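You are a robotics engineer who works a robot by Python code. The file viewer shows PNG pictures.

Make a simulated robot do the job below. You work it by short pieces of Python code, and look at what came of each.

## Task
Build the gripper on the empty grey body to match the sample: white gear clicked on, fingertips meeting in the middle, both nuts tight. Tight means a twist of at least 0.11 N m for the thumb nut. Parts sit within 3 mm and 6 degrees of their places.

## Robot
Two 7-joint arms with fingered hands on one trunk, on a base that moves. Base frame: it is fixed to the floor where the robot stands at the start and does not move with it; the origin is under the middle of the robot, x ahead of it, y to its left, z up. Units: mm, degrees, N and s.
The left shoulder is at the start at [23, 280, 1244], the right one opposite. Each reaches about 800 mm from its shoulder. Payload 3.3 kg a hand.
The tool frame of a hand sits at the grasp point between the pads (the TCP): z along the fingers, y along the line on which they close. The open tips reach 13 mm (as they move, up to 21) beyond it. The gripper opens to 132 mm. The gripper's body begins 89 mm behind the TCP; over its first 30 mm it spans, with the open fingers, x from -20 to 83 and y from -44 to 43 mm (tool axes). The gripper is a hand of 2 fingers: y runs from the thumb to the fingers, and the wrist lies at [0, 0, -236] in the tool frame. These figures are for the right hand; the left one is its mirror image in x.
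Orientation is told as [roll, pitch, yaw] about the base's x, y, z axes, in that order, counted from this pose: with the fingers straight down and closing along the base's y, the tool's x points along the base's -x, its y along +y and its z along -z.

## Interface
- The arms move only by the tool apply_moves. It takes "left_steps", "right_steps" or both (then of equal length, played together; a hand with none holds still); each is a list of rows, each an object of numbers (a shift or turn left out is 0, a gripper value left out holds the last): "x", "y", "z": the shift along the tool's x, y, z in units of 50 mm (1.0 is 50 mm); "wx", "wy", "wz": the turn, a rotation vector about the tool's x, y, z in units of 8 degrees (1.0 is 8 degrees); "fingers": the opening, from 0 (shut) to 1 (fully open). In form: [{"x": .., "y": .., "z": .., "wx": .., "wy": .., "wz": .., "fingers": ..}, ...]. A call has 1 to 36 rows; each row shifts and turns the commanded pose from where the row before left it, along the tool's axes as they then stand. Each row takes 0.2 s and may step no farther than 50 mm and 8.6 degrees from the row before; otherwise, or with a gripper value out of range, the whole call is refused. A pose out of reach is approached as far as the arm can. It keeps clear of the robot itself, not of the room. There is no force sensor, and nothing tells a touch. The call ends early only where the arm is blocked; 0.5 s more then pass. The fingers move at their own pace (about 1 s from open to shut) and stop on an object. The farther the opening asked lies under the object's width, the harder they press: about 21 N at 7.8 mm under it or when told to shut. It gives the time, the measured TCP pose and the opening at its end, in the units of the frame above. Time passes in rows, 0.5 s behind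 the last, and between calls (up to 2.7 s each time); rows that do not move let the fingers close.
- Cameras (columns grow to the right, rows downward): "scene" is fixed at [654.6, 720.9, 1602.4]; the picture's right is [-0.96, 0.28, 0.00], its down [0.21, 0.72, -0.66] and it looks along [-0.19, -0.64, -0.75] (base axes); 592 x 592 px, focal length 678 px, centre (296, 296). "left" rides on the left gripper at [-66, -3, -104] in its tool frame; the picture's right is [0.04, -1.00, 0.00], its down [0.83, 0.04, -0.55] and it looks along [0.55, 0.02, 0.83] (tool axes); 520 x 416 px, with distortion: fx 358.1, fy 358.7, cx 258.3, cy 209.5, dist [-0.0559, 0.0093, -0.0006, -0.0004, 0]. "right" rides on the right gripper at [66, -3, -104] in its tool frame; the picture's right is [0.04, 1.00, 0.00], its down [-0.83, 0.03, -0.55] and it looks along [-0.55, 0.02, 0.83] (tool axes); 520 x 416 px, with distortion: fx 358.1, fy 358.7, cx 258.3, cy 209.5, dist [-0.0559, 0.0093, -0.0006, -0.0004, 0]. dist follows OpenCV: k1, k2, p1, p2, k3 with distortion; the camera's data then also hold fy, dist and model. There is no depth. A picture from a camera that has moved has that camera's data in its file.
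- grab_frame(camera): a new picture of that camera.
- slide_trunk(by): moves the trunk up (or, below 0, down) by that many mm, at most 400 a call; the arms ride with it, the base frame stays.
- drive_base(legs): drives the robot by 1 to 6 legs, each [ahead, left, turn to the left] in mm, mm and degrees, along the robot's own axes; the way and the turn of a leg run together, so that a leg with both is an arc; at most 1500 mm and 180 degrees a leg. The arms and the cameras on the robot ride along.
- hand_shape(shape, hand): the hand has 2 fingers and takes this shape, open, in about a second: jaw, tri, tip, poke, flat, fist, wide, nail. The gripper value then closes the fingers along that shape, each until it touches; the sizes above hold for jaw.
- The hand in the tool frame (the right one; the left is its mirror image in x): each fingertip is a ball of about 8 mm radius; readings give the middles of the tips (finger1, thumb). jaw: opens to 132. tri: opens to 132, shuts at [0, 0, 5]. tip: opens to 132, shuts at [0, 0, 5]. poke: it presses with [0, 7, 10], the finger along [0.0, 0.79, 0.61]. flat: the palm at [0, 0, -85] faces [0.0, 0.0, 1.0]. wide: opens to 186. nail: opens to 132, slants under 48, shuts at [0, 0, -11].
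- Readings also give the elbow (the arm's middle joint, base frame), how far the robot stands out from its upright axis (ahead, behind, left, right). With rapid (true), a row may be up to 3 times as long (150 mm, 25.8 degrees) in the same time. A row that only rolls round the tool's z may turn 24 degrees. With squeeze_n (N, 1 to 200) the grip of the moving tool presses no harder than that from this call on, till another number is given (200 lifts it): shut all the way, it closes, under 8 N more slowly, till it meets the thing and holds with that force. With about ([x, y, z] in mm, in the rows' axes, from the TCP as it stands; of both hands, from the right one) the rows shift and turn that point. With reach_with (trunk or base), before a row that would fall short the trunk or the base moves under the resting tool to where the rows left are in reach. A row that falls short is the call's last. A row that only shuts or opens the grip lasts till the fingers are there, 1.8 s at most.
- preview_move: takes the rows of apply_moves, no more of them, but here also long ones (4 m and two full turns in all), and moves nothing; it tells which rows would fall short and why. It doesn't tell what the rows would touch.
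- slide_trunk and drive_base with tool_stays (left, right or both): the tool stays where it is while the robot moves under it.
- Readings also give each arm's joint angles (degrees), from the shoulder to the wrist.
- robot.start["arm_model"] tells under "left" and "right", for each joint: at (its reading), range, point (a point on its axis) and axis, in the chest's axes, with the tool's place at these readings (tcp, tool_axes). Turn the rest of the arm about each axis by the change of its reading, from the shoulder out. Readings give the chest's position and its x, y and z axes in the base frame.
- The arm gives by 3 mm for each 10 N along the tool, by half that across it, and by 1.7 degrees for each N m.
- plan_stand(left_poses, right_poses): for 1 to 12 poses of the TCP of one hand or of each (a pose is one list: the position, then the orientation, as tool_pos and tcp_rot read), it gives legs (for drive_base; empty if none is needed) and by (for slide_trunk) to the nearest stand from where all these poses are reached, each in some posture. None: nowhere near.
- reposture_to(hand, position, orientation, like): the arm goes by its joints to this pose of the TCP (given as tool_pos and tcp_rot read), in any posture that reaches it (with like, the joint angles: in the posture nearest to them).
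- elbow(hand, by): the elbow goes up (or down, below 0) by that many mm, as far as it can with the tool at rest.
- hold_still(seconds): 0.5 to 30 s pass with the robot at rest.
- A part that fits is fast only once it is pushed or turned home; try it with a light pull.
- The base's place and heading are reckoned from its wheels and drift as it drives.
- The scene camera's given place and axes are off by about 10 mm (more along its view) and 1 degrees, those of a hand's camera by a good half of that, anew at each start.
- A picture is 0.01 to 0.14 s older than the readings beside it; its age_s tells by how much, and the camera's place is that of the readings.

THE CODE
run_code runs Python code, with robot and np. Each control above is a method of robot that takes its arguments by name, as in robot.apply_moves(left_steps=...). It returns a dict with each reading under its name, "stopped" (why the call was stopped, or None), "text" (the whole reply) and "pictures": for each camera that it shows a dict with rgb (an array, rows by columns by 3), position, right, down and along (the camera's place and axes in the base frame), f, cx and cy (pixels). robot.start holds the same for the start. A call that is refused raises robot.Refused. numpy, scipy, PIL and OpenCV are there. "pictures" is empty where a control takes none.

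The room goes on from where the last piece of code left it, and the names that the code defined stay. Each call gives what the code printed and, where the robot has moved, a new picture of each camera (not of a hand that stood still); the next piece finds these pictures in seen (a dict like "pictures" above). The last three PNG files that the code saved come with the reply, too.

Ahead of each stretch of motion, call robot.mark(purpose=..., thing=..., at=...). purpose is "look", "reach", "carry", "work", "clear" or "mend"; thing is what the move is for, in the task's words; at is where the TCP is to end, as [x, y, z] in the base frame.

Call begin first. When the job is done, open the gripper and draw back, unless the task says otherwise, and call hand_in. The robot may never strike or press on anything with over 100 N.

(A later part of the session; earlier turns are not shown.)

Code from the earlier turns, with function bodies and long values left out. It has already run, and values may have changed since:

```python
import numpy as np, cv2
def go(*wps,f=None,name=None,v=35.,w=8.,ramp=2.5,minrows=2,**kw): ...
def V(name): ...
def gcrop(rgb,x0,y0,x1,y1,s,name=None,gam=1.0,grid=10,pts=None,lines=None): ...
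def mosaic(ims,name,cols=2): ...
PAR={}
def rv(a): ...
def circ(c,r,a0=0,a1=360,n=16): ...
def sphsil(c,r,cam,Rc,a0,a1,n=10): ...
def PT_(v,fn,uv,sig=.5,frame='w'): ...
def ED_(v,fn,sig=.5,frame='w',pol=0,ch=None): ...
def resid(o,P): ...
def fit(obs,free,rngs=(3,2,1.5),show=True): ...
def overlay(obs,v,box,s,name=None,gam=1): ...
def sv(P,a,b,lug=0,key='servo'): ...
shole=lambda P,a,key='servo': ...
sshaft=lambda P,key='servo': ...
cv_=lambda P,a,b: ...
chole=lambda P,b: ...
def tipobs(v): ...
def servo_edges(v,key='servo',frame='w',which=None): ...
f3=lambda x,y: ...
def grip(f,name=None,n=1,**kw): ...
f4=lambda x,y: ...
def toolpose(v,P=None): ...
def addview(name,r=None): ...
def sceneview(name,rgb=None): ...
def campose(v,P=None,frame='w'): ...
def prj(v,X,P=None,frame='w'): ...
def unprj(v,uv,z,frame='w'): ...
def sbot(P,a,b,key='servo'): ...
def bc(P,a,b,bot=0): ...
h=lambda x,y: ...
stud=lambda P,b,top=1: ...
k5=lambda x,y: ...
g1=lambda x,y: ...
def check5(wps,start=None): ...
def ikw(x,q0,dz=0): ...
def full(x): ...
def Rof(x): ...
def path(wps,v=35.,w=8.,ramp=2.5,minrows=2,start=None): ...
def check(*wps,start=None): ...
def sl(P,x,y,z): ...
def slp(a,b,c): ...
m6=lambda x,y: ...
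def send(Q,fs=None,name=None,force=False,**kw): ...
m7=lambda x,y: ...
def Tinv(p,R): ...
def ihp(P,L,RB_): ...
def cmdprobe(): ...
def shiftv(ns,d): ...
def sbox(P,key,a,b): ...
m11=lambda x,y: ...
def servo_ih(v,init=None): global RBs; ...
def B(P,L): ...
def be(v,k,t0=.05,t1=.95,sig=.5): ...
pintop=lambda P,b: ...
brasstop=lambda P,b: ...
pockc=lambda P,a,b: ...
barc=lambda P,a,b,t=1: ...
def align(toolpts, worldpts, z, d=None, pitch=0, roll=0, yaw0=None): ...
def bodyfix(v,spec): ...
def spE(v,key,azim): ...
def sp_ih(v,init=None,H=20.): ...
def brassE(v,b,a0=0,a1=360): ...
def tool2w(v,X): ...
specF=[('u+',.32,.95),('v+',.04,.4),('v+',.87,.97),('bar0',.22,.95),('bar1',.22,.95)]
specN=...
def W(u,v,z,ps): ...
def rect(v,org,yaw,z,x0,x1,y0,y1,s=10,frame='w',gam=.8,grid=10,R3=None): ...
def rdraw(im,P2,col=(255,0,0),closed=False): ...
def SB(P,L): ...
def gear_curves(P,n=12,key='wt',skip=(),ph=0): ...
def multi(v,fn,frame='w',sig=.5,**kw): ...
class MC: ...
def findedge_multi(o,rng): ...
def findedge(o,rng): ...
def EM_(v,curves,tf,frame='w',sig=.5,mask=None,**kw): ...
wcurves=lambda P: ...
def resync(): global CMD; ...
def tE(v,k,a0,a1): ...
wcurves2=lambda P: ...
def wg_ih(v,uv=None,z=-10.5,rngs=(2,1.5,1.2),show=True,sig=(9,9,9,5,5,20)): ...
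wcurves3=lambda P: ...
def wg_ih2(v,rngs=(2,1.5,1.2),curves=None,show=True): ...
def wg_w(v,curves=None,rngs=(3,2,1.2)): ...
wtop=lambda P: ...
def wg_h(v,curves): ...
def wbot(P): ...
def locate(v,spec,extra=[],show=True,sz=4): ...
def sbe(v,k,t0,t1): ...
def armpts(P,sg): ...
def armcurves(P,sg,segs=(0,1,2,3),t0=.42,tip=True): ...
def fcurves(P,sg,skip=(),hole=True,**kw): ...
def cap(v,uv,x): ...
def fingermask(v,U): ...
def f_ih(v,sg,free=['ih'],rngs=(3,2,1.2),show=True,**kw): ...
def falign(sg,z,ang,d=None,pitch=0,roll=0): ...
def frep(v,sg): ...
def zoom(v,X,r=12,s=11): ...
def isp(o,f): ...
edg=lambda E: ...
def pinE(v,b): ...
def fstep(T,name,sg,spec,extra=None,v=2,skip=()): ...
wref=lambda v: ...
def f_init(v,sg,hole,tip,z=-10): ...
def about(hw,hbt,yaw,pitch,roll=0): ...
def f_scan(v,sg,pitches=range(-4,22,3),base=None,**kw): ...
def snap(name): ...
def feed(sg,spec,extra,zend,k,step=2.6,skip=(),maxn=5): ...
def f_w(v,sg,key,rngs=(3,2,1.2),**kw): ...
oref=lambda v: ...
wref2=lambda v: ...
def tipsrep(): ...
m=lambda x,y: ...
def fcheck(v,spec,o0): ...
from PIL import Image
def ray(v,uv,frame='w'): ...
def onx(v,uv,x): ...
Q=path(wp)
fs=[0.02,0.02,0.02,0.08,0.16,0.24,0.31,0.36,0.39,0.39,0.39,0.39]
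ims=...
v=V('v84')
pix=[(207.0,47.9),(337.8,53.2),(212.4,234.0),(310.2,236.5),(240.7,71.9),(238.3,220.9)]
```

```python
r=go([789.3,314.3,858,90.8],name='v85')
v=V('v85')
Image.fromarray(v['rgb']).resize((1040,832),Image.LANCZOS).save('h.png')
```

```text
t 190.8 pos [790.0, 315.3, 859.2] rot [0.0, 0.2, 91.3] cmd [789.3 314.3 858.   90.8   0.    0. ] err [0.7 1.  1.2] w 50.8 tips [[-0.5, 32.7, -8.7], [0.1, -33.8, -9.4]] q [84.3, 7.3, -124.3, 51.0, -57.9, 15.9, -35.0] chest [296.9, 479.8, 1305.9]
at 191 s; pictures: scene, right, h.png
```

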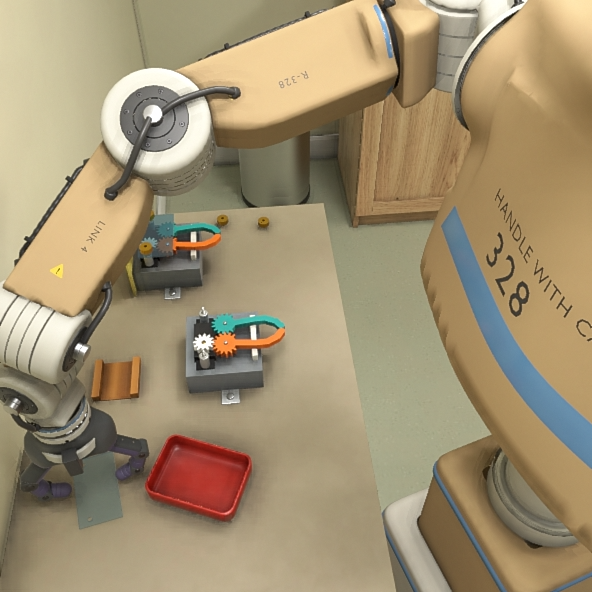

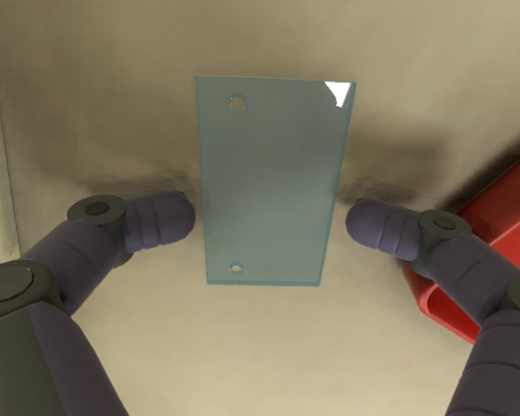

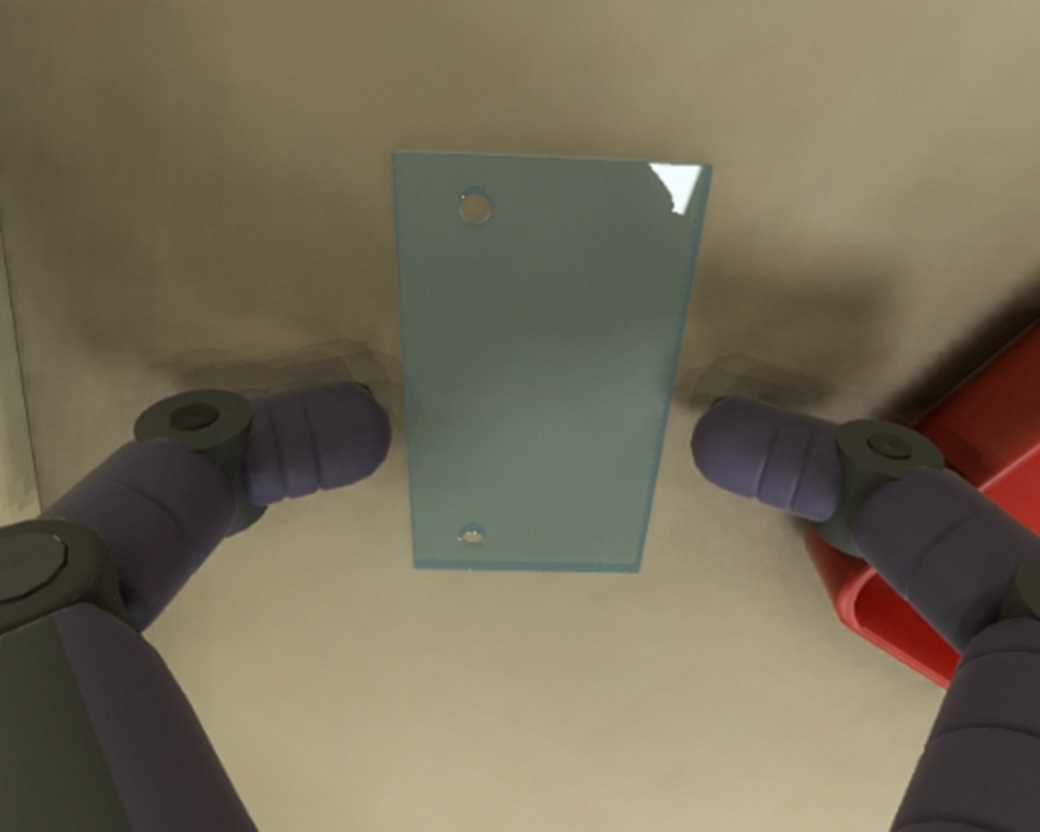

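```python
from scipy.optimize import least_squares
from scipy.ndimage import map_coordinates, gaussian_filter
from scipy.spatial.transform import Rotation as Rot
CD=np.array([43.4,24.65,35.05,-11.85,2.35])
def cpts(p,L):
    R=Rot.from_euler('xyz',p[3:6],degrees=True).as_matrix()
    return np.atleast_2d(L)@R.T+p[:3]
def P2(v,X,frame='t'): return np.atleast_2d(prj(v,X,frame=frame))
def edgesearch(img,P,N,rng,pol=0):
    ts=np.arange(-rng-1.5,rng+1.51,0.25); out=[]
    T=np.c_[-N[:,1],N[:,0]]
    for p,n,t in zip(P,N,T):
        prof=0
        for k in (-1.5,-.75,0,.75,1.5):
            q=p[None]+ts[:,None]*n[None]+k*t[None]
            prof=prof+map_coordinates(img,[q[:,1],q[:,0]],order=1,mode='nearest')
        prof/=5
        g=prof[8:]-prof[:-8]; tt=ts[4:-4]
        s=np.abs(g) if pol==0 else g*pol
        s=np.where(np.abs(tt)<=rng,s,-1e9)
        i=int(np.argmax(s)); 
        w=np.clip(s[max(i-5,0):i+6]-0.6*s[i],0,None); t0=(tt[max(i-5,0):i+6]*w).sum()/max(w.sum(),1e-9)
        out.append((t0,s[i]))
    return np.array(out)
def coverfit(v,p0,free=(0,1,2,5),rngs=(4,2,1.5),skip=None,chan=None,show=True,prior=None):
    im=v['rgb'].astype(float)
    img=gaussian_filter(im[...,0]-0.75*im[...,2] if chan is None else chan,0.5)
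    p=np.array(p0,float)
    a,b=CD[:2]
    E=[((a,-b),(a,b)),((a,b),(-a,b)),((-a,b),(-a,-b)),((-a,-b),(a,-b))]
    L=[];D=[]
    for k,(s,e) in enumerate(E):
        s=np.array(s+(0,));e=np.array(e+(0,))
        for t in np.linspace(.05,.95,14 if k%2==0 else 24):
            l=s+(e-s)*t
            if skip is not None and skip(l): continue
            L.append(l);D.append((e-s)/np.linalg.norm(e-s))
    L=np.array(L);D=np.array(D)
    for rng in rngs:
        P=P2(v,cpts(p,L)); T=P2(v,cpts(p,L+D*.5))-P; T/=np.linalg.norm(T,axis=1)[:,None]
        N=np.c_[T[:,1],-T[:,0]]; c=P2(v,cpts(p,[0,0,0]))[0]
        N*=np.sign(((P-c)*N).sum(1))[:,None]
        o=edgesearch(img,P,N,rng,pol=1); Pm=P+o[:,:1]*N; ok=o[:,1]>4
        def res(x):
            q=p.copy(); q[list(free)]=x
            r_=(((P2(v,cpts(q,L))-Pm)*N).sum(1))[ok]/0.4
            if prior is not None: r_=np.r_[r_,(q-prior[0])/prior[1]]
            return r_
        s=least_squares(res,p[list(free)],loss='soft_l1'); p[list(free)]=s.x
    if show:
        print('cover',np.round(p,2),'rms',round(float(np.sqrt(np.mean(s.fun**2))*.4),2),'n',ok.sum())
    return p,Pm,ok,L,((P2(v,cpts(p,L))-Pm)*N).sum(1)
for n,p0 in (('v84',[1.8,-.35,37.5,0,0,.42]),('v85',[0,-.3,6,0,0,0])):
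    p,Pm,ok,L,e=coverfit(V(n),p0)
    print([round(float(np.median(e[ok&m])),2) for m in (L[:,0]>43.3,L[:,1]>24.6,L[:,0]<-43.3,L[:,1]<-24.6)])
v=V('v85')
hs=np.vstack([P2(v,cpts(p,[[s*CD[2]+CD[4]*np.cos(t),CD[3]+CD[4]*np.sin(t),0] for t in np.linspace(0,6.28,12)])) for s in (1,-1)])
gcrop(v['rgb'],170,60,380,300,5,'m.png',pts=np.vstack([Pm,hs]));
```

```text
cover [ 2.03 -0.3  37.17  0.    0.    0.37] rms 0.18 n 76
[0.13, -0.06, 0.11, -0.08]
cover [-0.87 -0.4   5.72  0.    0.    0.14] rms 0.28 n 76
[-0.04, 0.14, -0.24, 0.16]
Traceback (most recent call last):
  File "code116", line 59, in <module>
    gcrop(v['rgb'],170,60,380,300,5,'m.png',pts=np.vstack([Pm,hs]));
    ~~~~~^^^^^^^^^^^^^^^^^^^^^^^^^^^^^^^^^^^^^^^^^^^^^^^^^^^^^^^^^^
  File "code15", line 21, in gcrop
    for P_,col in (pts or []):
                   ^^^^^^^^^
ValueError: The truth value of an array with more than one element is ambiguous. Use a.any() or a.all()
at 191 s; pictures: none, as the robot has not moved
```

```python
r=go([789.8,315.2,845.8,90.8],v=12)
r=grip(0.0,name='v86',n=2,squeeze_n=5)
v=V('v86')
Image.fromarray(v['rgb']).resize((1040,832),Image.LANCZOS).save('h.png')
p,Pm,ok,L,e=coverfit(v,[0,0,-5.5,0,0,0],skip=lambda l: -26<l[0]<14 and abs(l[1])>24,free=(0,1,2,3,4,5))
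gcrop(v['rgb'],160,70,390,320,5,'m.png',pts=[(Pm,'yellow')]);
```

```text
t 192.1 pos [791.2, 315.7, 849.1] rot [0.1, 0.2, 90.6] cmd [789.8 315.2 845.8  90.8   0.    0. ] err [1.4 0.5 3.3] w 50.4 tips [[-0.5, 32.7, -8.7], [-0.1, -34.3, -9.6]] q [82.5, 5.8, -125.4, 47.2, -56.9, 17.2, -35.6] chest [296.0, 481.3, 1304.3]
t 193.0 pos [791.1, 316.3, 848.1] rot [0.0, 0.2, 90.6] cmd [789.8 315.2 845.8  90.8   0.    0. ] err [1.3 1.1 2.3] w 42.2 tips [[-0.1, 28.5, -11.5], [-0.6, -30.2, -11.3]] q [82.4, 5.8, -125.4, 47.3, -56.8, 16.9, -35.5] chest [296.2, 481.3, 1304.2]
cover [-0.69 -0.58 -5.29  0.22 -0.54 -0.27] rms 0.44 n 52
at 193 s; pictures: scene, right, h.png, m.png
```

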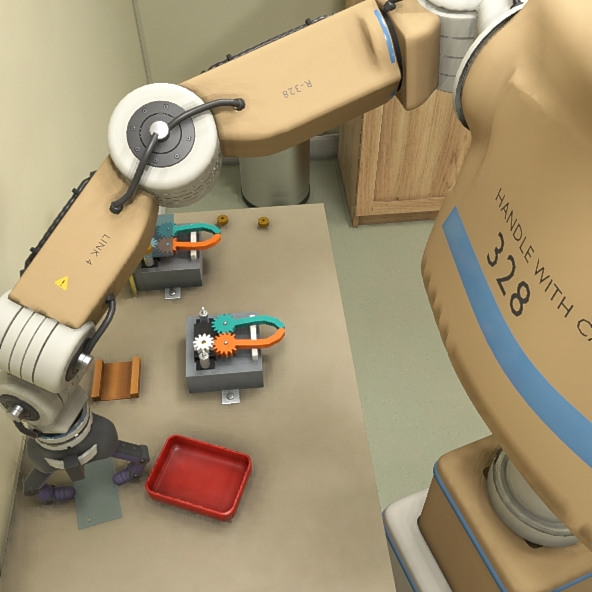

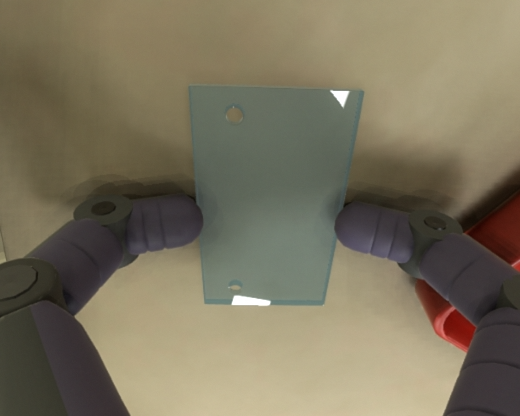

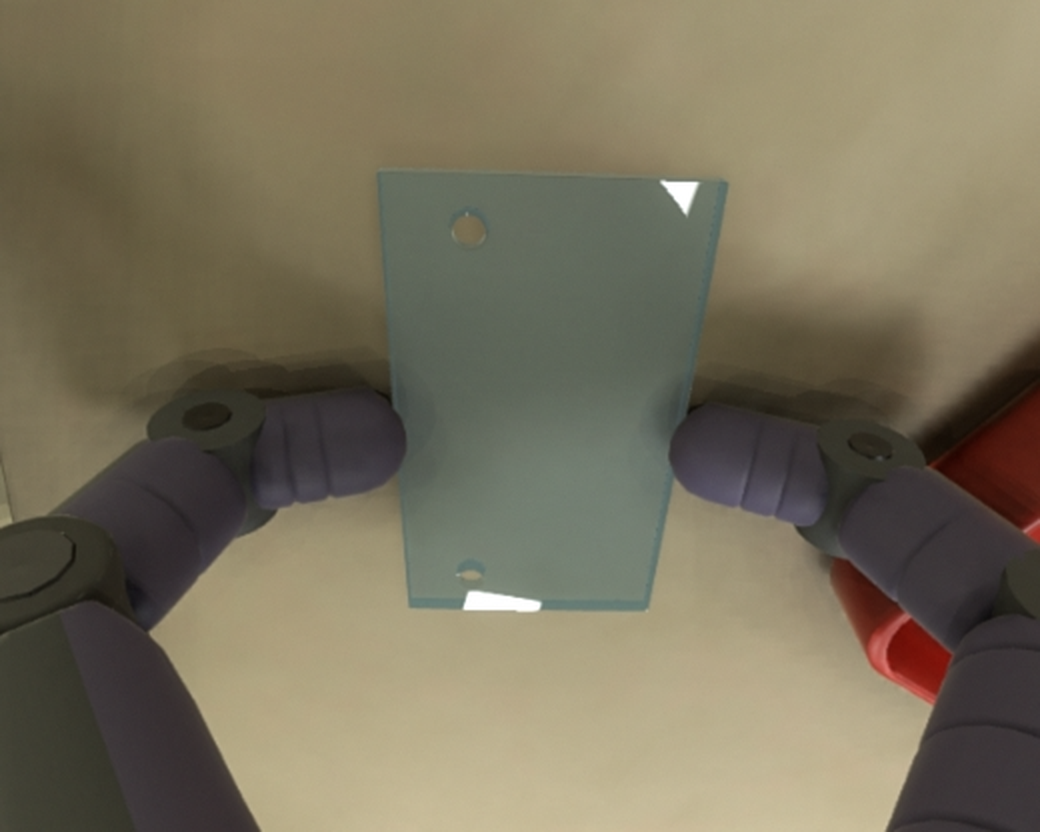

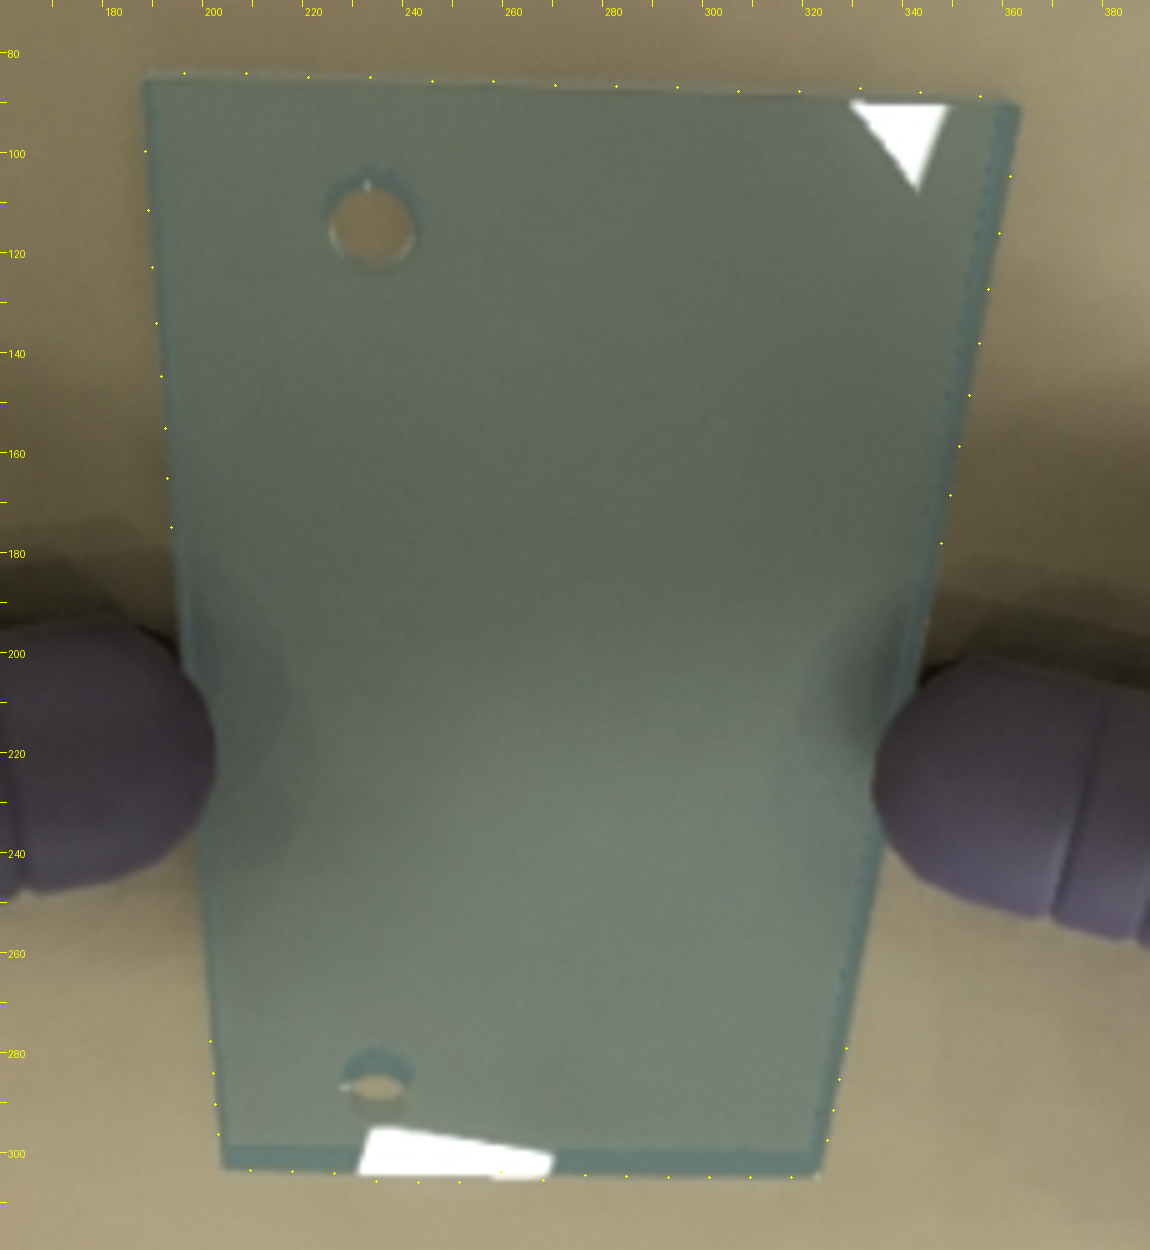

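```python
robot.mark(purpose='carry',thing='clear cover',at=[float(x) for x in W(-12,0,909,90)[:3]])
Q=np.array([[789.8,315.2,z,90.8,0,0] for z in (849,855,862)])
r=send(Q,[0,0,0],'v87')
v=V('v87')
p,Pm,ok,L,e=coverfit(v,p,skip=lambda l: -26<l[0]<14 and abs(l[1])>24,free=(0,1,2,3,4,5),rngs=(6,3,2))
gcrop(v['rgb'],160,70,390,320,5,'m.png',pts=[(Pm,'yellow')]);
```

```text
t 194.1 pos [790.8, 315.3, 863.1] rot [0.0, 0.2, 90.7] cmd [789.8 315.2 862.   90.8   0.    0. ] err [1.  0.1 1.1] w 41.3 tips [[-0.1, 28.5, -11.5], [-0.2, -30.0, -11.9]] q [84.7, 7.6, -123.8, 51.6, -58.5, 15.7, -34.6] chest [297.1, 481.1, 1304.8]
cover [-0.74 -0.24 -4.62  1.78 -0.62 -0.02] rms 0.52 n 52
at 194 s; pictures: scene, right, m.png
```

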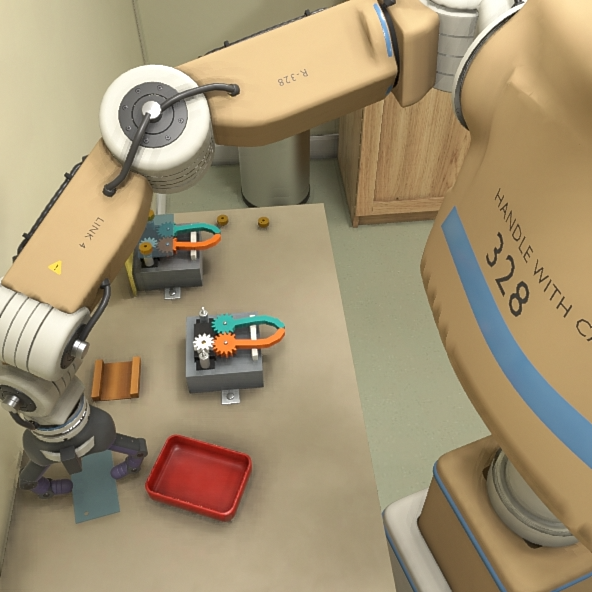

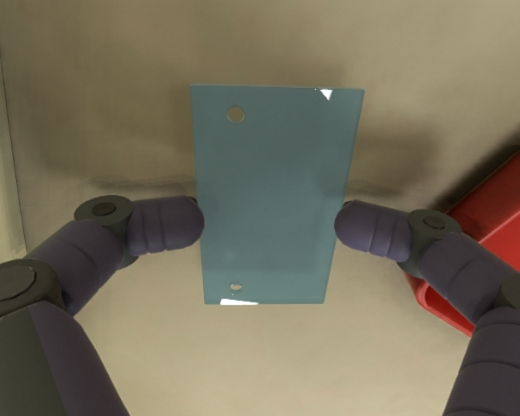

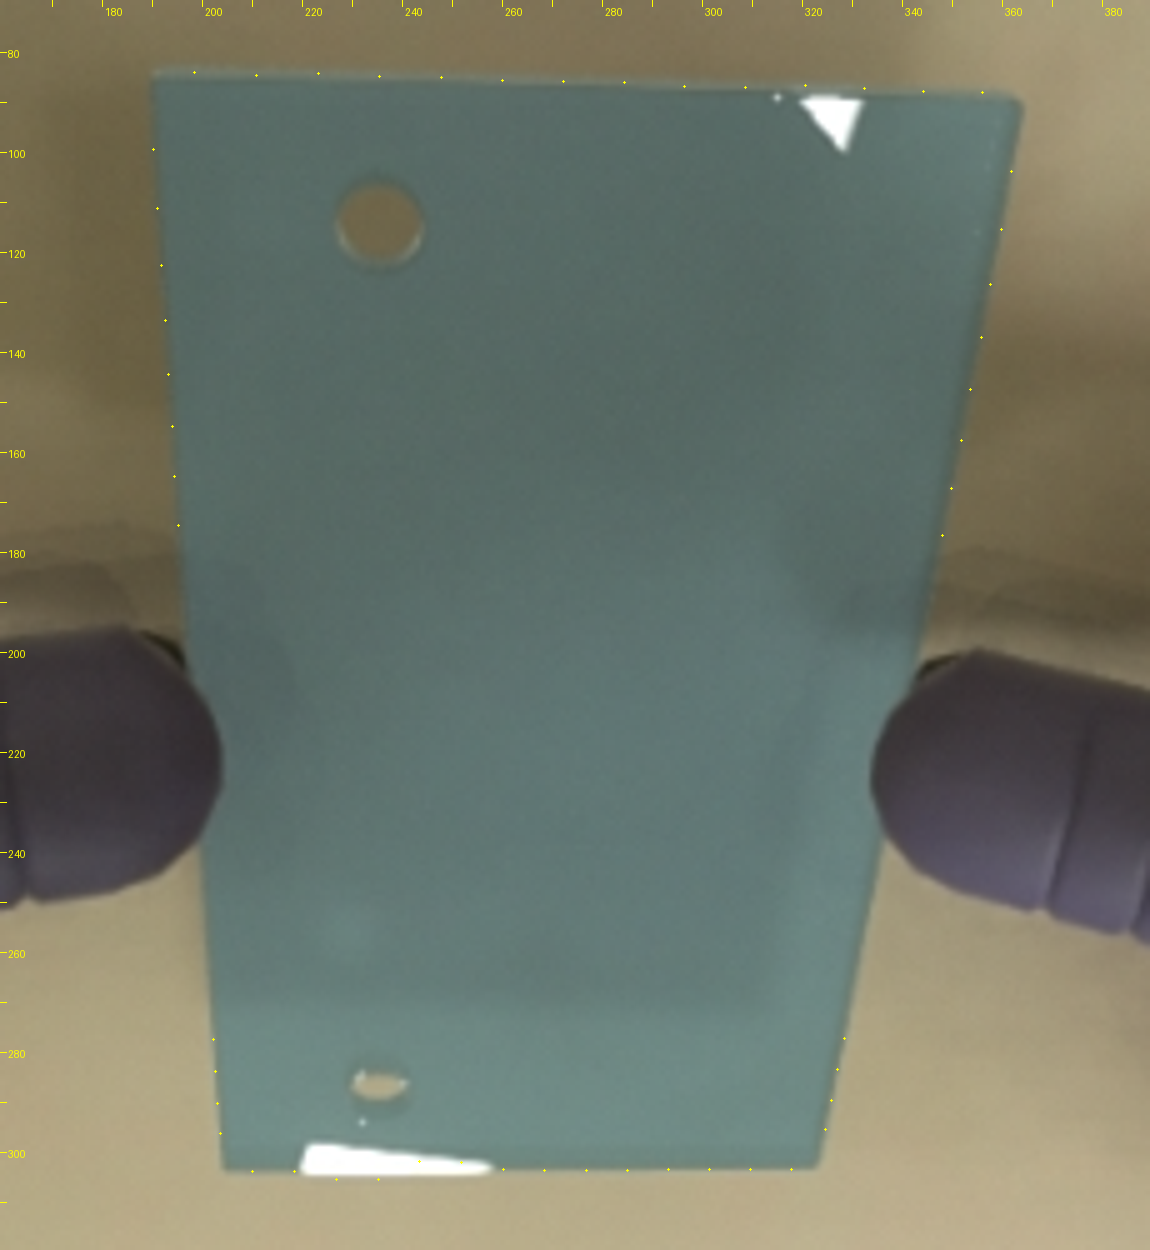

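```python
def coverfit(v,p0,free=(0,1,2,3,4,5),rngs=(4,2,1.5),skip=None,chan=None,show=True,prior=None,pol=1,holes=None):
    im=v['rgb'].astype(float)
    img=gaussian_filter(im[...,0]-0.75*im[...,2] if chan is None else chan,0.5)
    p=np.array(p0,float)
    a,b=CD[:2]
    E=[((a,-b,3.),(a,b,3.)),((a,b,0),(-a,b,0)),((-a,b,0),(-a,-b,0)),((-a,-b,0),(a,-b,0))]
    L=[];D=[]
    for k,(s,e) in enumerate(E):
        s=np.array(s);e=np.array(e)
        for t in np.linspace(.05,.95,14 if k%2==0 else 24):
            l=s+(e-s)*t
            if skip is not None and skip(l): continue
            L.append(l);D.append((e-s)/np.linalg.norm(e-s))
    L=np.array(L);D=np.array(D)
    for rng in rngs:
        P=P2(v,cpts(p,L)); T=P2(v,cpts(p,L+D*.5))-P; T/=np.linalg.norm(T,axis=1)[:,None]
        N=np.c_[T[:,1],-T[:,0]]; c=P2(v,cpts(p,[0,0,0]))[0]
        N*=np.sign(((P-c)*N).sum(1))[:,None]
        o=edgesearch(img,P,N,rng,pol=pol); Pm=P+o[:,:1]*N; ok=o[:,1]>4
        def res(x):
            q=p.copy(); q[list(free)]=x
            r_=(((P2(v,cpts(q,L))-Pm)*N).sum(1))[ok]/0.4
            if prior is not None: r_=np.r_[r_,(q-prior[0])/prior[1]]
            return r_
        s=least_squares(res,p[list(free)],loss='soft_l1'); p[list(free)]=s.x
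    e=((P2(v,cpts(p,L))-Pm)*N).sum(1)
    if show:
        print('cover',np.round(p,2),'rms',round(float(np.sqrt(np.mean(s.fun**2))*.4),2),'n',ok.sum(),[round(float(np.median(e[ok&m])),2) for m in (L[:,0]>a-.1,L[:,1]>b-.1,L[:,0]<-a+.1,L[:,1]<-b+.1)])
    return p,Pm,ok,L,e
sk=lambda l: -26<l[0]<14 and abs(l[1])>24
for a_ in (43.4,43.2,43.0):
  CD[0]=a_
  for n,p0,s_ in (('v84',[1.8,-.35,37.5,0,0,.42],None),('v85',[-.9,-.3,6,0,0,0],None),('v86',[-.7,-.5,-5.3,0,0,0],sk),('v87',[-.7,-.3,-4.6,1.7,0,0],sk)):
    p,Pm,ok,L,e=coverfit(V(n),p0,skip=s_)
def holepts(p,z=0,r=None):
    r=CD[4] if r is None else r
    return [cpts(p,[[s*CD[2]+r*np.cos(t),CD[3]+r*np.sin(t),z] for t in np.linspace(0,6.28,17)[:-1]]) for s in (1,-1)]
CD[0]=43.2
ims=[]
for n,p0,s_ in (('v85',[-.9,-.3,6,0,0,0],None),('v87',[-.7,-.3,-4.6,1.7,0,0],sk)):
    v=V(n); p,*_=coverfit(v,p0,skip=s_)
    for k in (0,1):
        c=P2(v,holepts(p)[k]).mean(0).round().astype(int)
        ims.append(gcrop(v['rgb'],c[0]-16,c[1]-16,c[0]+16,c[1]+16,20,pts=[(P2(v,holepts(p)[k]),'red'),(P2(v,holepts(p,3)[k]),'yellow')]))
mosaic(ims,'m.png',2)
```

```text
cover [ 1.62 -0.3  37.05  0.19  0.94  0.35] rms 0.16 n 76 [0.04, -0.04, 0.05, -0.06]
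cover [-1.54 -0.37  6.03  0.05  0.22  0.12] rms 0.23 n 76 [0.12, -0.03, 0.03, -0.07]
cover [-1.41 -0.56 -5.07  0.17 -0.05 -0.3 ] rms 0.43 n 52 [0.0, -0.04, 0.09, -0.01]
cover [-1.43 -0.25 -4.41  1.64 -0.11 -0.04] rms 0.39 n 52 [-0.04, 0.01, -0.01, -0.02]
cover [ 1.79 -0.3  36.95  0.26  0.47  0.37] rms 0.14 n 76 [0.01, 0.03, 0.02, -0.03]
cover [-1.36 -0.37  5.94  0.09 -0.11  0.15] rms 0.22 n 76 [0.08, 0.0, -0.01, -0.0]
cover [-1.23 -0.57 -5.18  0.18 -0.32 -0.28] rms 0.43 n 52 [-0.02, 0.01, 0.04, -0.0]
cover [-1.24 -0.25 -4.52  1.68 -0.39 -0.03] rms 0.4 n 52 [-0.03, 0.03, -0.04, 0.07]
cover [ 1.96 -0.29 36.86  0.36 -0.01  0.39] rms 0.15 n 76 [-0.0, 0.05, -0.01, 0.02]
cover [-1.19 -0.37  5.86  0.17 -0.45  0.17] rms 0.23 n 76 [0.06, 0.05, -0.05, 0.01]
cover [-1.04 -0.58 -5.3   0.2  -0.6  -0.26] rms 0.44 n 52 [-0.06, 0.07, 0.0, 0.03]
cover [-1.05 -0.25 -4.65  1.72 -0.68 -0.02] rms 0.42 n 52 [-0.04, 0.05, -0.07, 0.09]
cover [-1.36 -0.37  5.94  0.09 -0.11  0.15] rms 0.22 n 76 [0.08, 0.0, -0.01, -0.0]
cover [-1.24 -0.25 -4.52  1.68 -0.39 -0.03] rms 0.4 n 52 [-0.03, 0.03, -0.04, 0.07]
at 194 s; pictures: m.png
```

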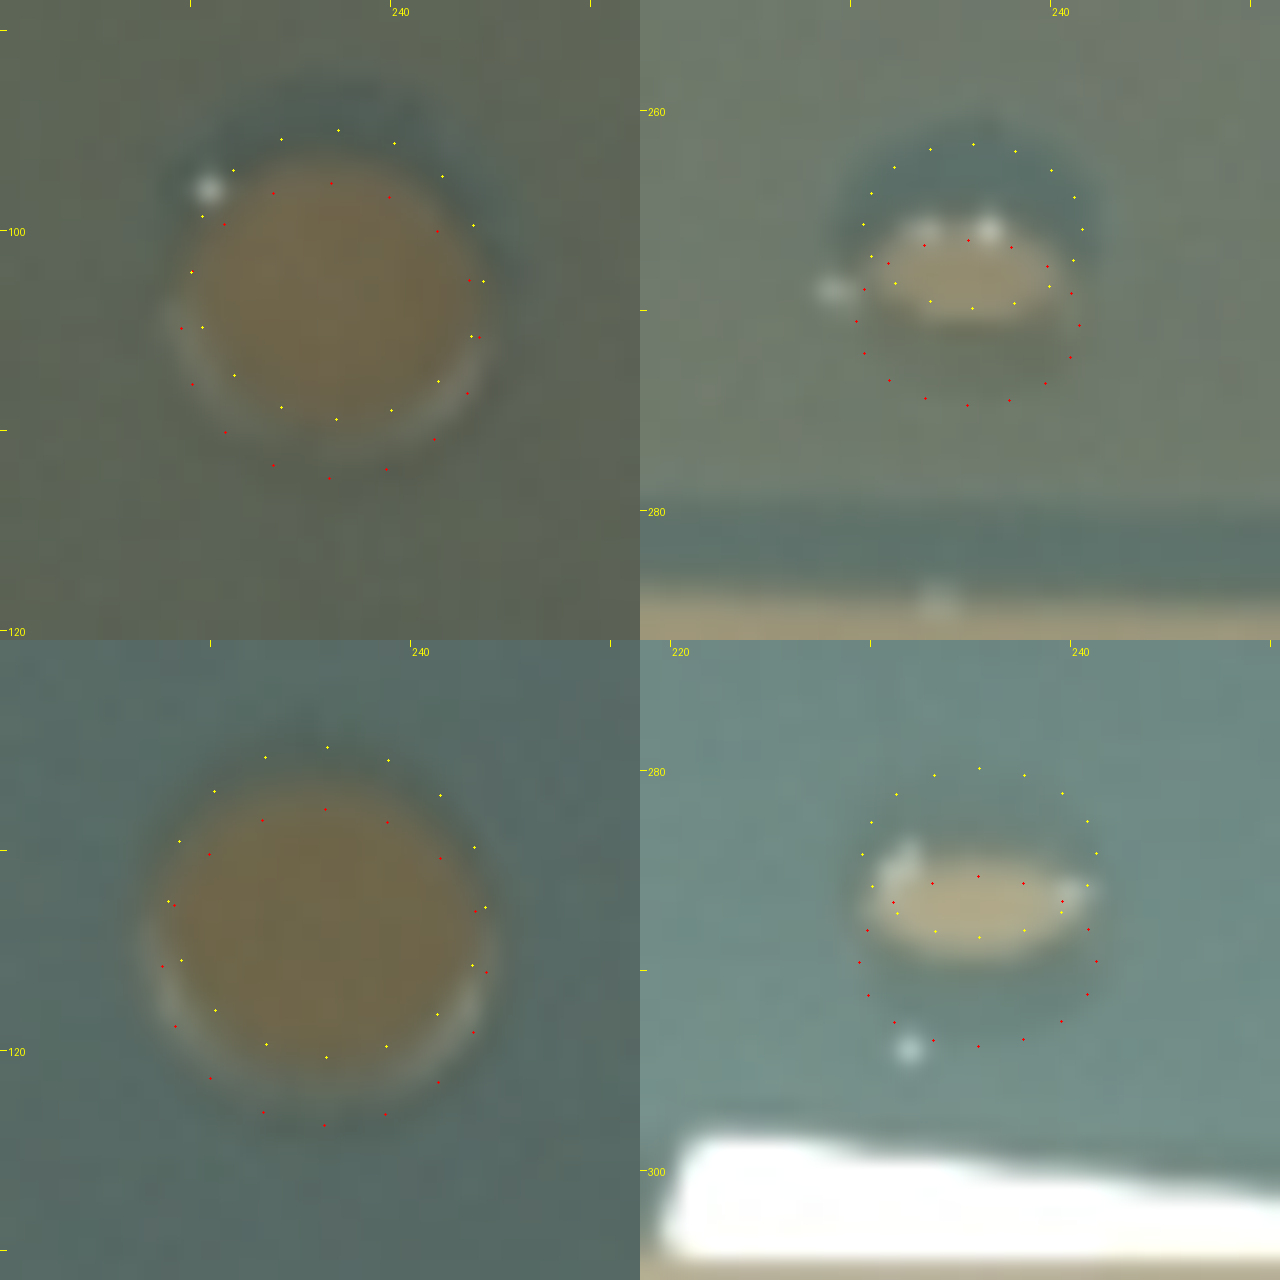

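```python
CD[3]=-11.93; CD[4]=2.65
pc=p.copy()
hb=cpts(pc,[[CD[2],CD[3],3],[-CD[2],CD[3],3]]); print(hb)
S=np.array([np.ravel(stud(PAR,-1)),np.ravel(stud(PAR,1))]); print(S)
def solve2(hb,S,z):
    # yaw so that tool hole line matches the studs, level tool
    def f(x):
        R=Rof([0,0,0,x[2],0,0]) if False else None
        c,s=np.cos(np.radians(x[2])),np.sin(np.radians(x[2]))
        R=np.array([[-c,-s],[-s,c]])
        return (hb[:,:2]@R.T+x[:2]-S[:,:2]).ravel()
    s=least_squares(f,[611,174,79.])
    return [s.x[0],s.x[1],z,s.x[2]],s.fun
tg,e=solve2(hb,S,926); print(np.round(tg,2),np.round(e,2))
wp=[[789.8,315.2,895,90.5],[735,275,942,87],[tg[0]+8,tg[1]+6,944,tg[3]],tg]
Q=path(wp,v=28); print(np.round(Q,1)); print(check(*wp))
```

```text
[[ 33.78 -12.28  -1.63]
 [-36.32 -12.24  -2.11]]
[[616.69 136.93 921.61]
 [630.03 205.81 921.61]]
[611.08 172.46 926.    79.01] [ 0.01  0.03 -0.01 -0.03]
[[789.8 315.2 867.5  90.8   0.    0. ]
 [789.8 315.2 884.1  90.7   0.    0. ]
 [784.6 311.5 910.1  90.    0.    0. ]
 [767.5 299.1 927.7  89.    0.    0. ]
 [747.3 284.3 939.2  87.8   0.    0. ]
 [725.6 267.6 942.3  86.3   0.    0. ]
 [704.3 250.1 942.9  84.7   0.    0. ]
 [683.2 232.3 943.4  83.    0.    0. ]
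 [662.2 214.4 943.7  81.3   0.    0. ]
 [641.1 196.5 943.9  79.9   0.    0. ]
 [619.8 179.  944.   79.    0.    0. ]
 [612.7 173.7 931.1  79.    0.    0. ]
 [611.1 172.5 926.   79.    0.    0. ]]
every row is in reach
at 194 s; pictures: scene
```

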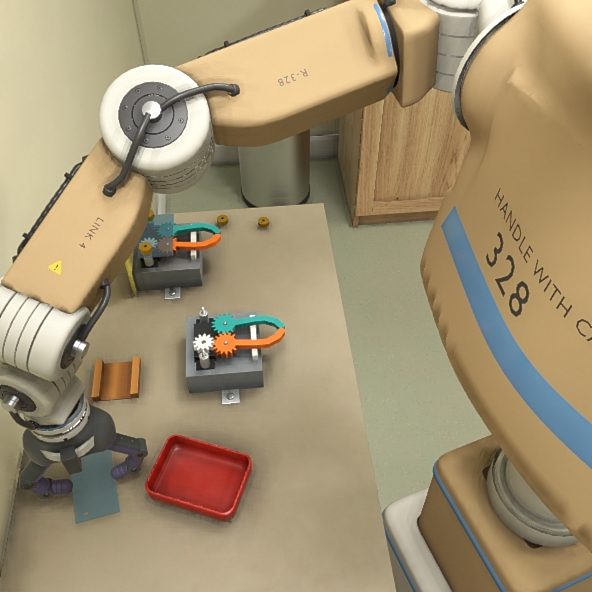

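```python
Q=path(wp,v=26,ramp=3.5)
r=send(Q,[0]*len(Q),'v88')
v=V('v88')
Image.fromarray(v['rgb']).resize((1040,832),Image.LANCZOS).save('h.png')
```

```text
t 198.0 pos [613.2, 172.3, 926.0] rot [0.1, 0.2, 79.1] cmd [611.08 172.46 926.    79.01   0.     0.  ] err [ 2.12 -0.16  0.  ] w 44.5 tips [[0.3, 28.3, -10.5], [0.4, -30.7, -10.9]] q [98.6, 54.4, -120.9, 124.8, -67.4, -9.6, -6.0] chest [296.0, 478.8, 1301.1]
at 198 s; pictures: scene, right, h.png
```

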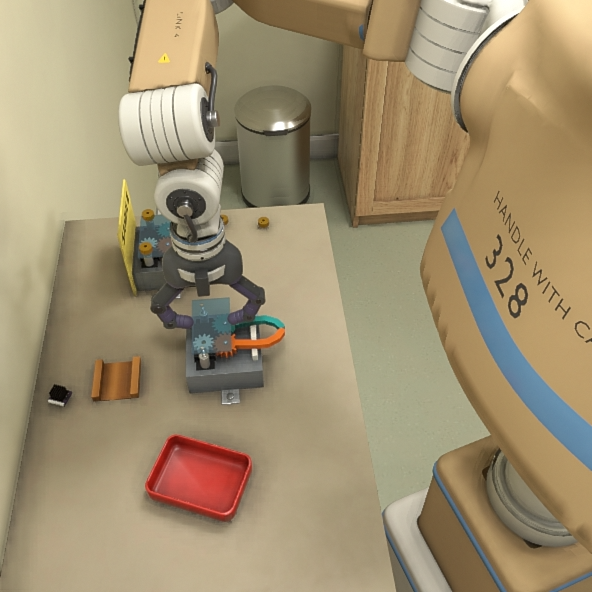

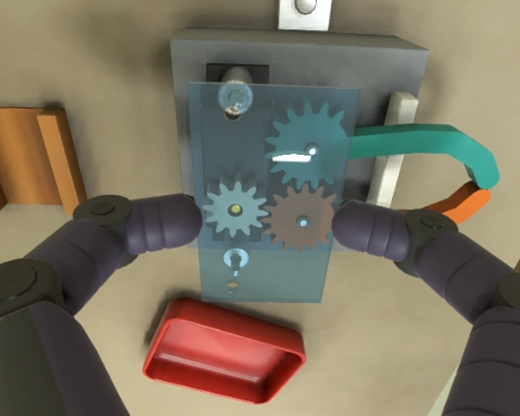

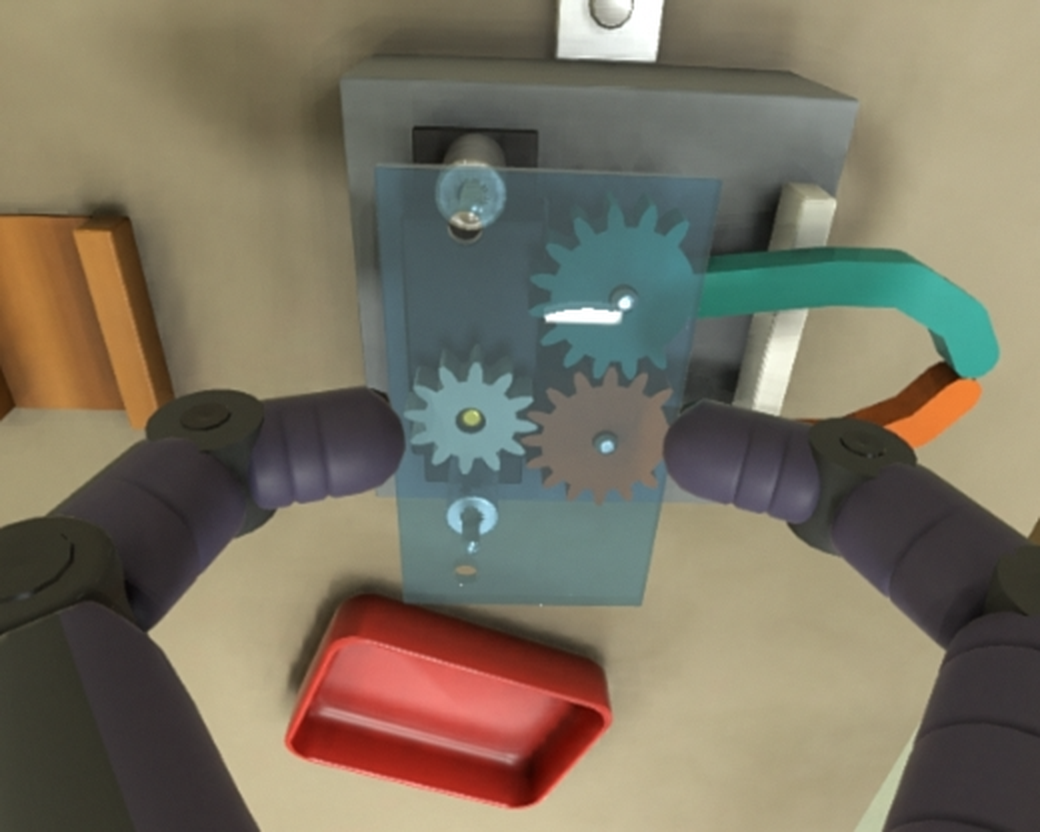

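```python
v=V('v88')
ims=[gcrop(v['rgb'],210,70,260,130,14,gam=0.9),gcrop(v['rgb'],210,240,260,300,14,gam=0.9)]
mosaic(ims,'m.png',2)
ims=[gcrop(v['rgb'],292,132,332,172,14),gcrop(v['rgb'],283,202,323,242,14),gcrop(v['rgb'],216,190,256,230,14)]
mosaic(ims,'m2.png',3)
print(specF, specN, PAR['bdim'], PAR['pin'], PAR['spr'], PAR['shaft'])
```

```text
[('u+', 0.32, 0.95), ('v+', 0.04, 0.4), ('v+', 0.87, 0.97), ('bar0', 0.22, 0.95), ('bar1', 0.22, 0.95)] [('u+', 0.03, 0.33), ('v-', 0.03, 0.97), ('v+', 0.35, 0.72), ('v+', 0.9, 0.97), ('u+', 0.85, 0.97), ('u-', 0.02, 0.2), ('bar0', 0.03, 0.3), ('bar1', 0.03, 0.3)] [-72.21  25.92  49.42] [-27.78  16.11  11.3   22.44   5.2 ] [5.5] [ 0.01 11.91 18.42]
at 198 s; pictures: m.png, m2.png
```

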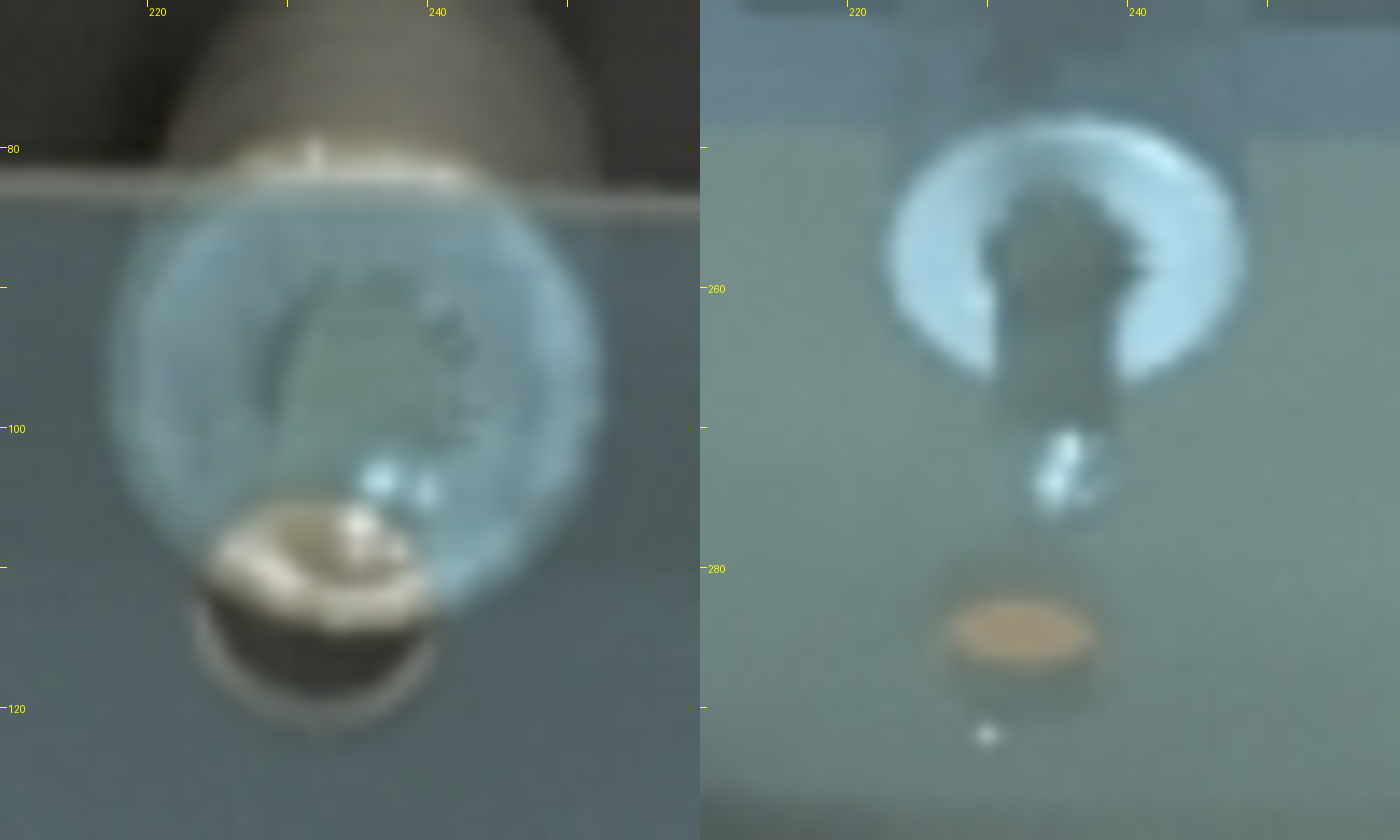

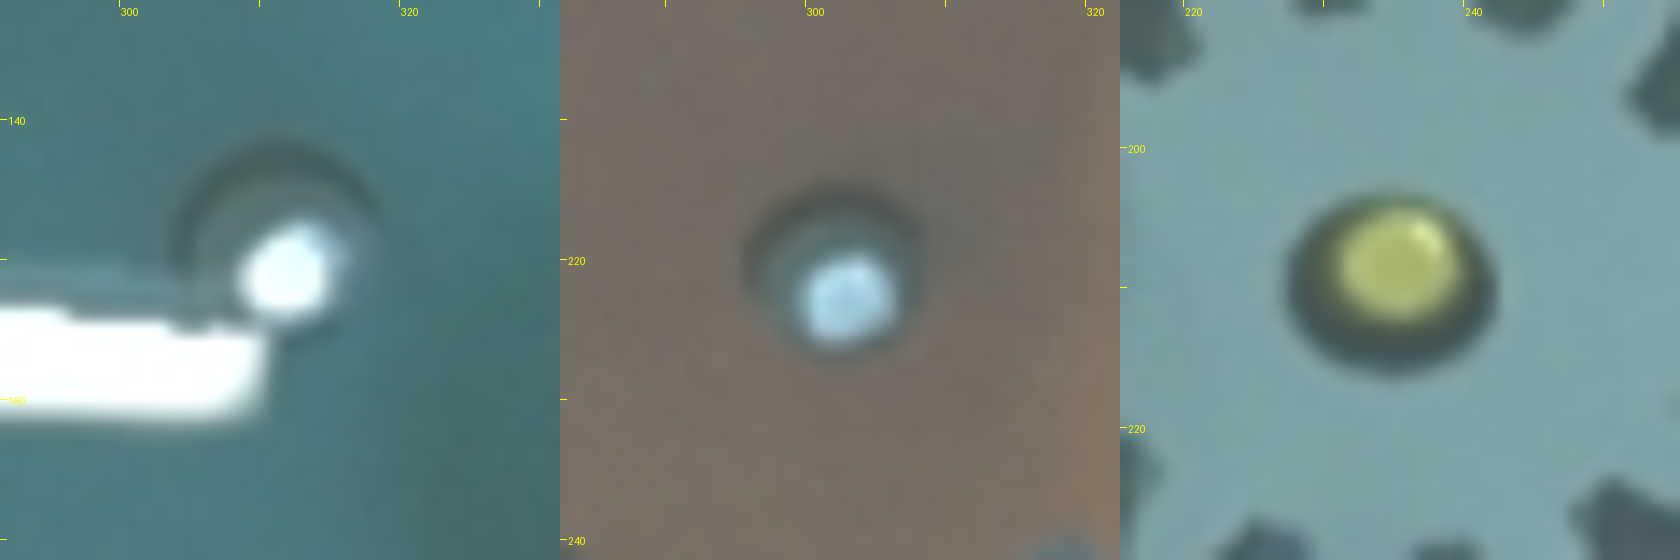

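```python
v=V('v88')
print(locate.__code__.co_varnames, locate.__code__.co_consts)
specC=[('u+',0.03,0.45),('v-',0.03,0.97),('u-',0.02,0.2),('bar0',0.03,0.18),('bar1',0.03,0.18)]
ex=[PT_(v,lambda P:pintop(P,-1),(312.2,151.2),0.7),PT_(v,lambda P:pintop(P,1),(303.1,222.9),0.7),
    PT_(v,lambda P:B(P,[0,35.08,22.9]),(235.5,257.6),0.8),PT_(v,lambda P:B(P,[0,-35.08,22.9]),(234.9,96.8),0.8)]
o=locate(v,specC,ex)
print(PAR['d_v88'])
def w2t(v,X):
    pp=toolpose(v); 
    a,b=pp
    R_,p_=(a,b) if np.shape(a)==(3,3) else (b,a)
    return (np.atleast_2d(X)-p_)@R_
St=w2t(v,S); print(np.round(St,2), P2(v,St))
skc=lambda l: (abs(l[1])>24 and -30<l[0]<25)
im=v['rgb'].astype(float)
p,Pm,ok,L,e=coverfit(v,pc,skip=skc,rngs=(4,2.5,2),chan=im[...,0]-0.75*im[...,2],prior=(pc,np.array([2,2,1,2,2,2.])))
hb=cpts(p,[[CD[2],CD[3],3],[-CD[2],CD[3],3]]); print(np.round(hb,2))
ims=[]
for k in (0,1):
    c=P2(v,holepts(p)[k]).mean(0).round().astype(int)
    ims.append(gcrop(v['rgb'],c[0]-18,c[1]-22,c[0]+18,c[1]+14,18,pts=[(P2(v,holepts(p)[k]),'red'),(P2(v,holepts(p,3)[k]),'yellow'),(P2(v,St),'cyan')]))
mosaic(ims,'m.png',2)
gcrop(v['rgb'],160,70,390,320,5,'m2.png',pts=[(Pm[ok],'yellow')]);
```

```text
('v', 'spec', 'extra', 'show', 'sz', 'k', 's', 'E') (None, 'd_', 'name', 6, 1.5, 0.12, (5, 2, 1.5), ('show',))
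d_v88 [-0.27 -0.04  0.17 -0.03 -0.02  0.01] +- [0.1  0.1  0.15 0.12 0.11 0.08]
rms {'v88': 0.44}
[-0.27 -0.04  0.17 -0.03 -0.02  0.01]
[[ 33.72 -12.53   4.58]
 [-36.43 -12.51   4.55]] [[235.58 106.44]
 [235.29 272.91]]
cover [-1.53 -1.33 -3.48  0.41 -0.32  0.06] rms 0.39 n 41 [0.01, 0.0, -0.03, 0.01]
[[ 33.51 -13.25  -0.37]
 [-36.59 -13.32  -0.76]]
at 198 s; pictures: m.png, m2.png
```

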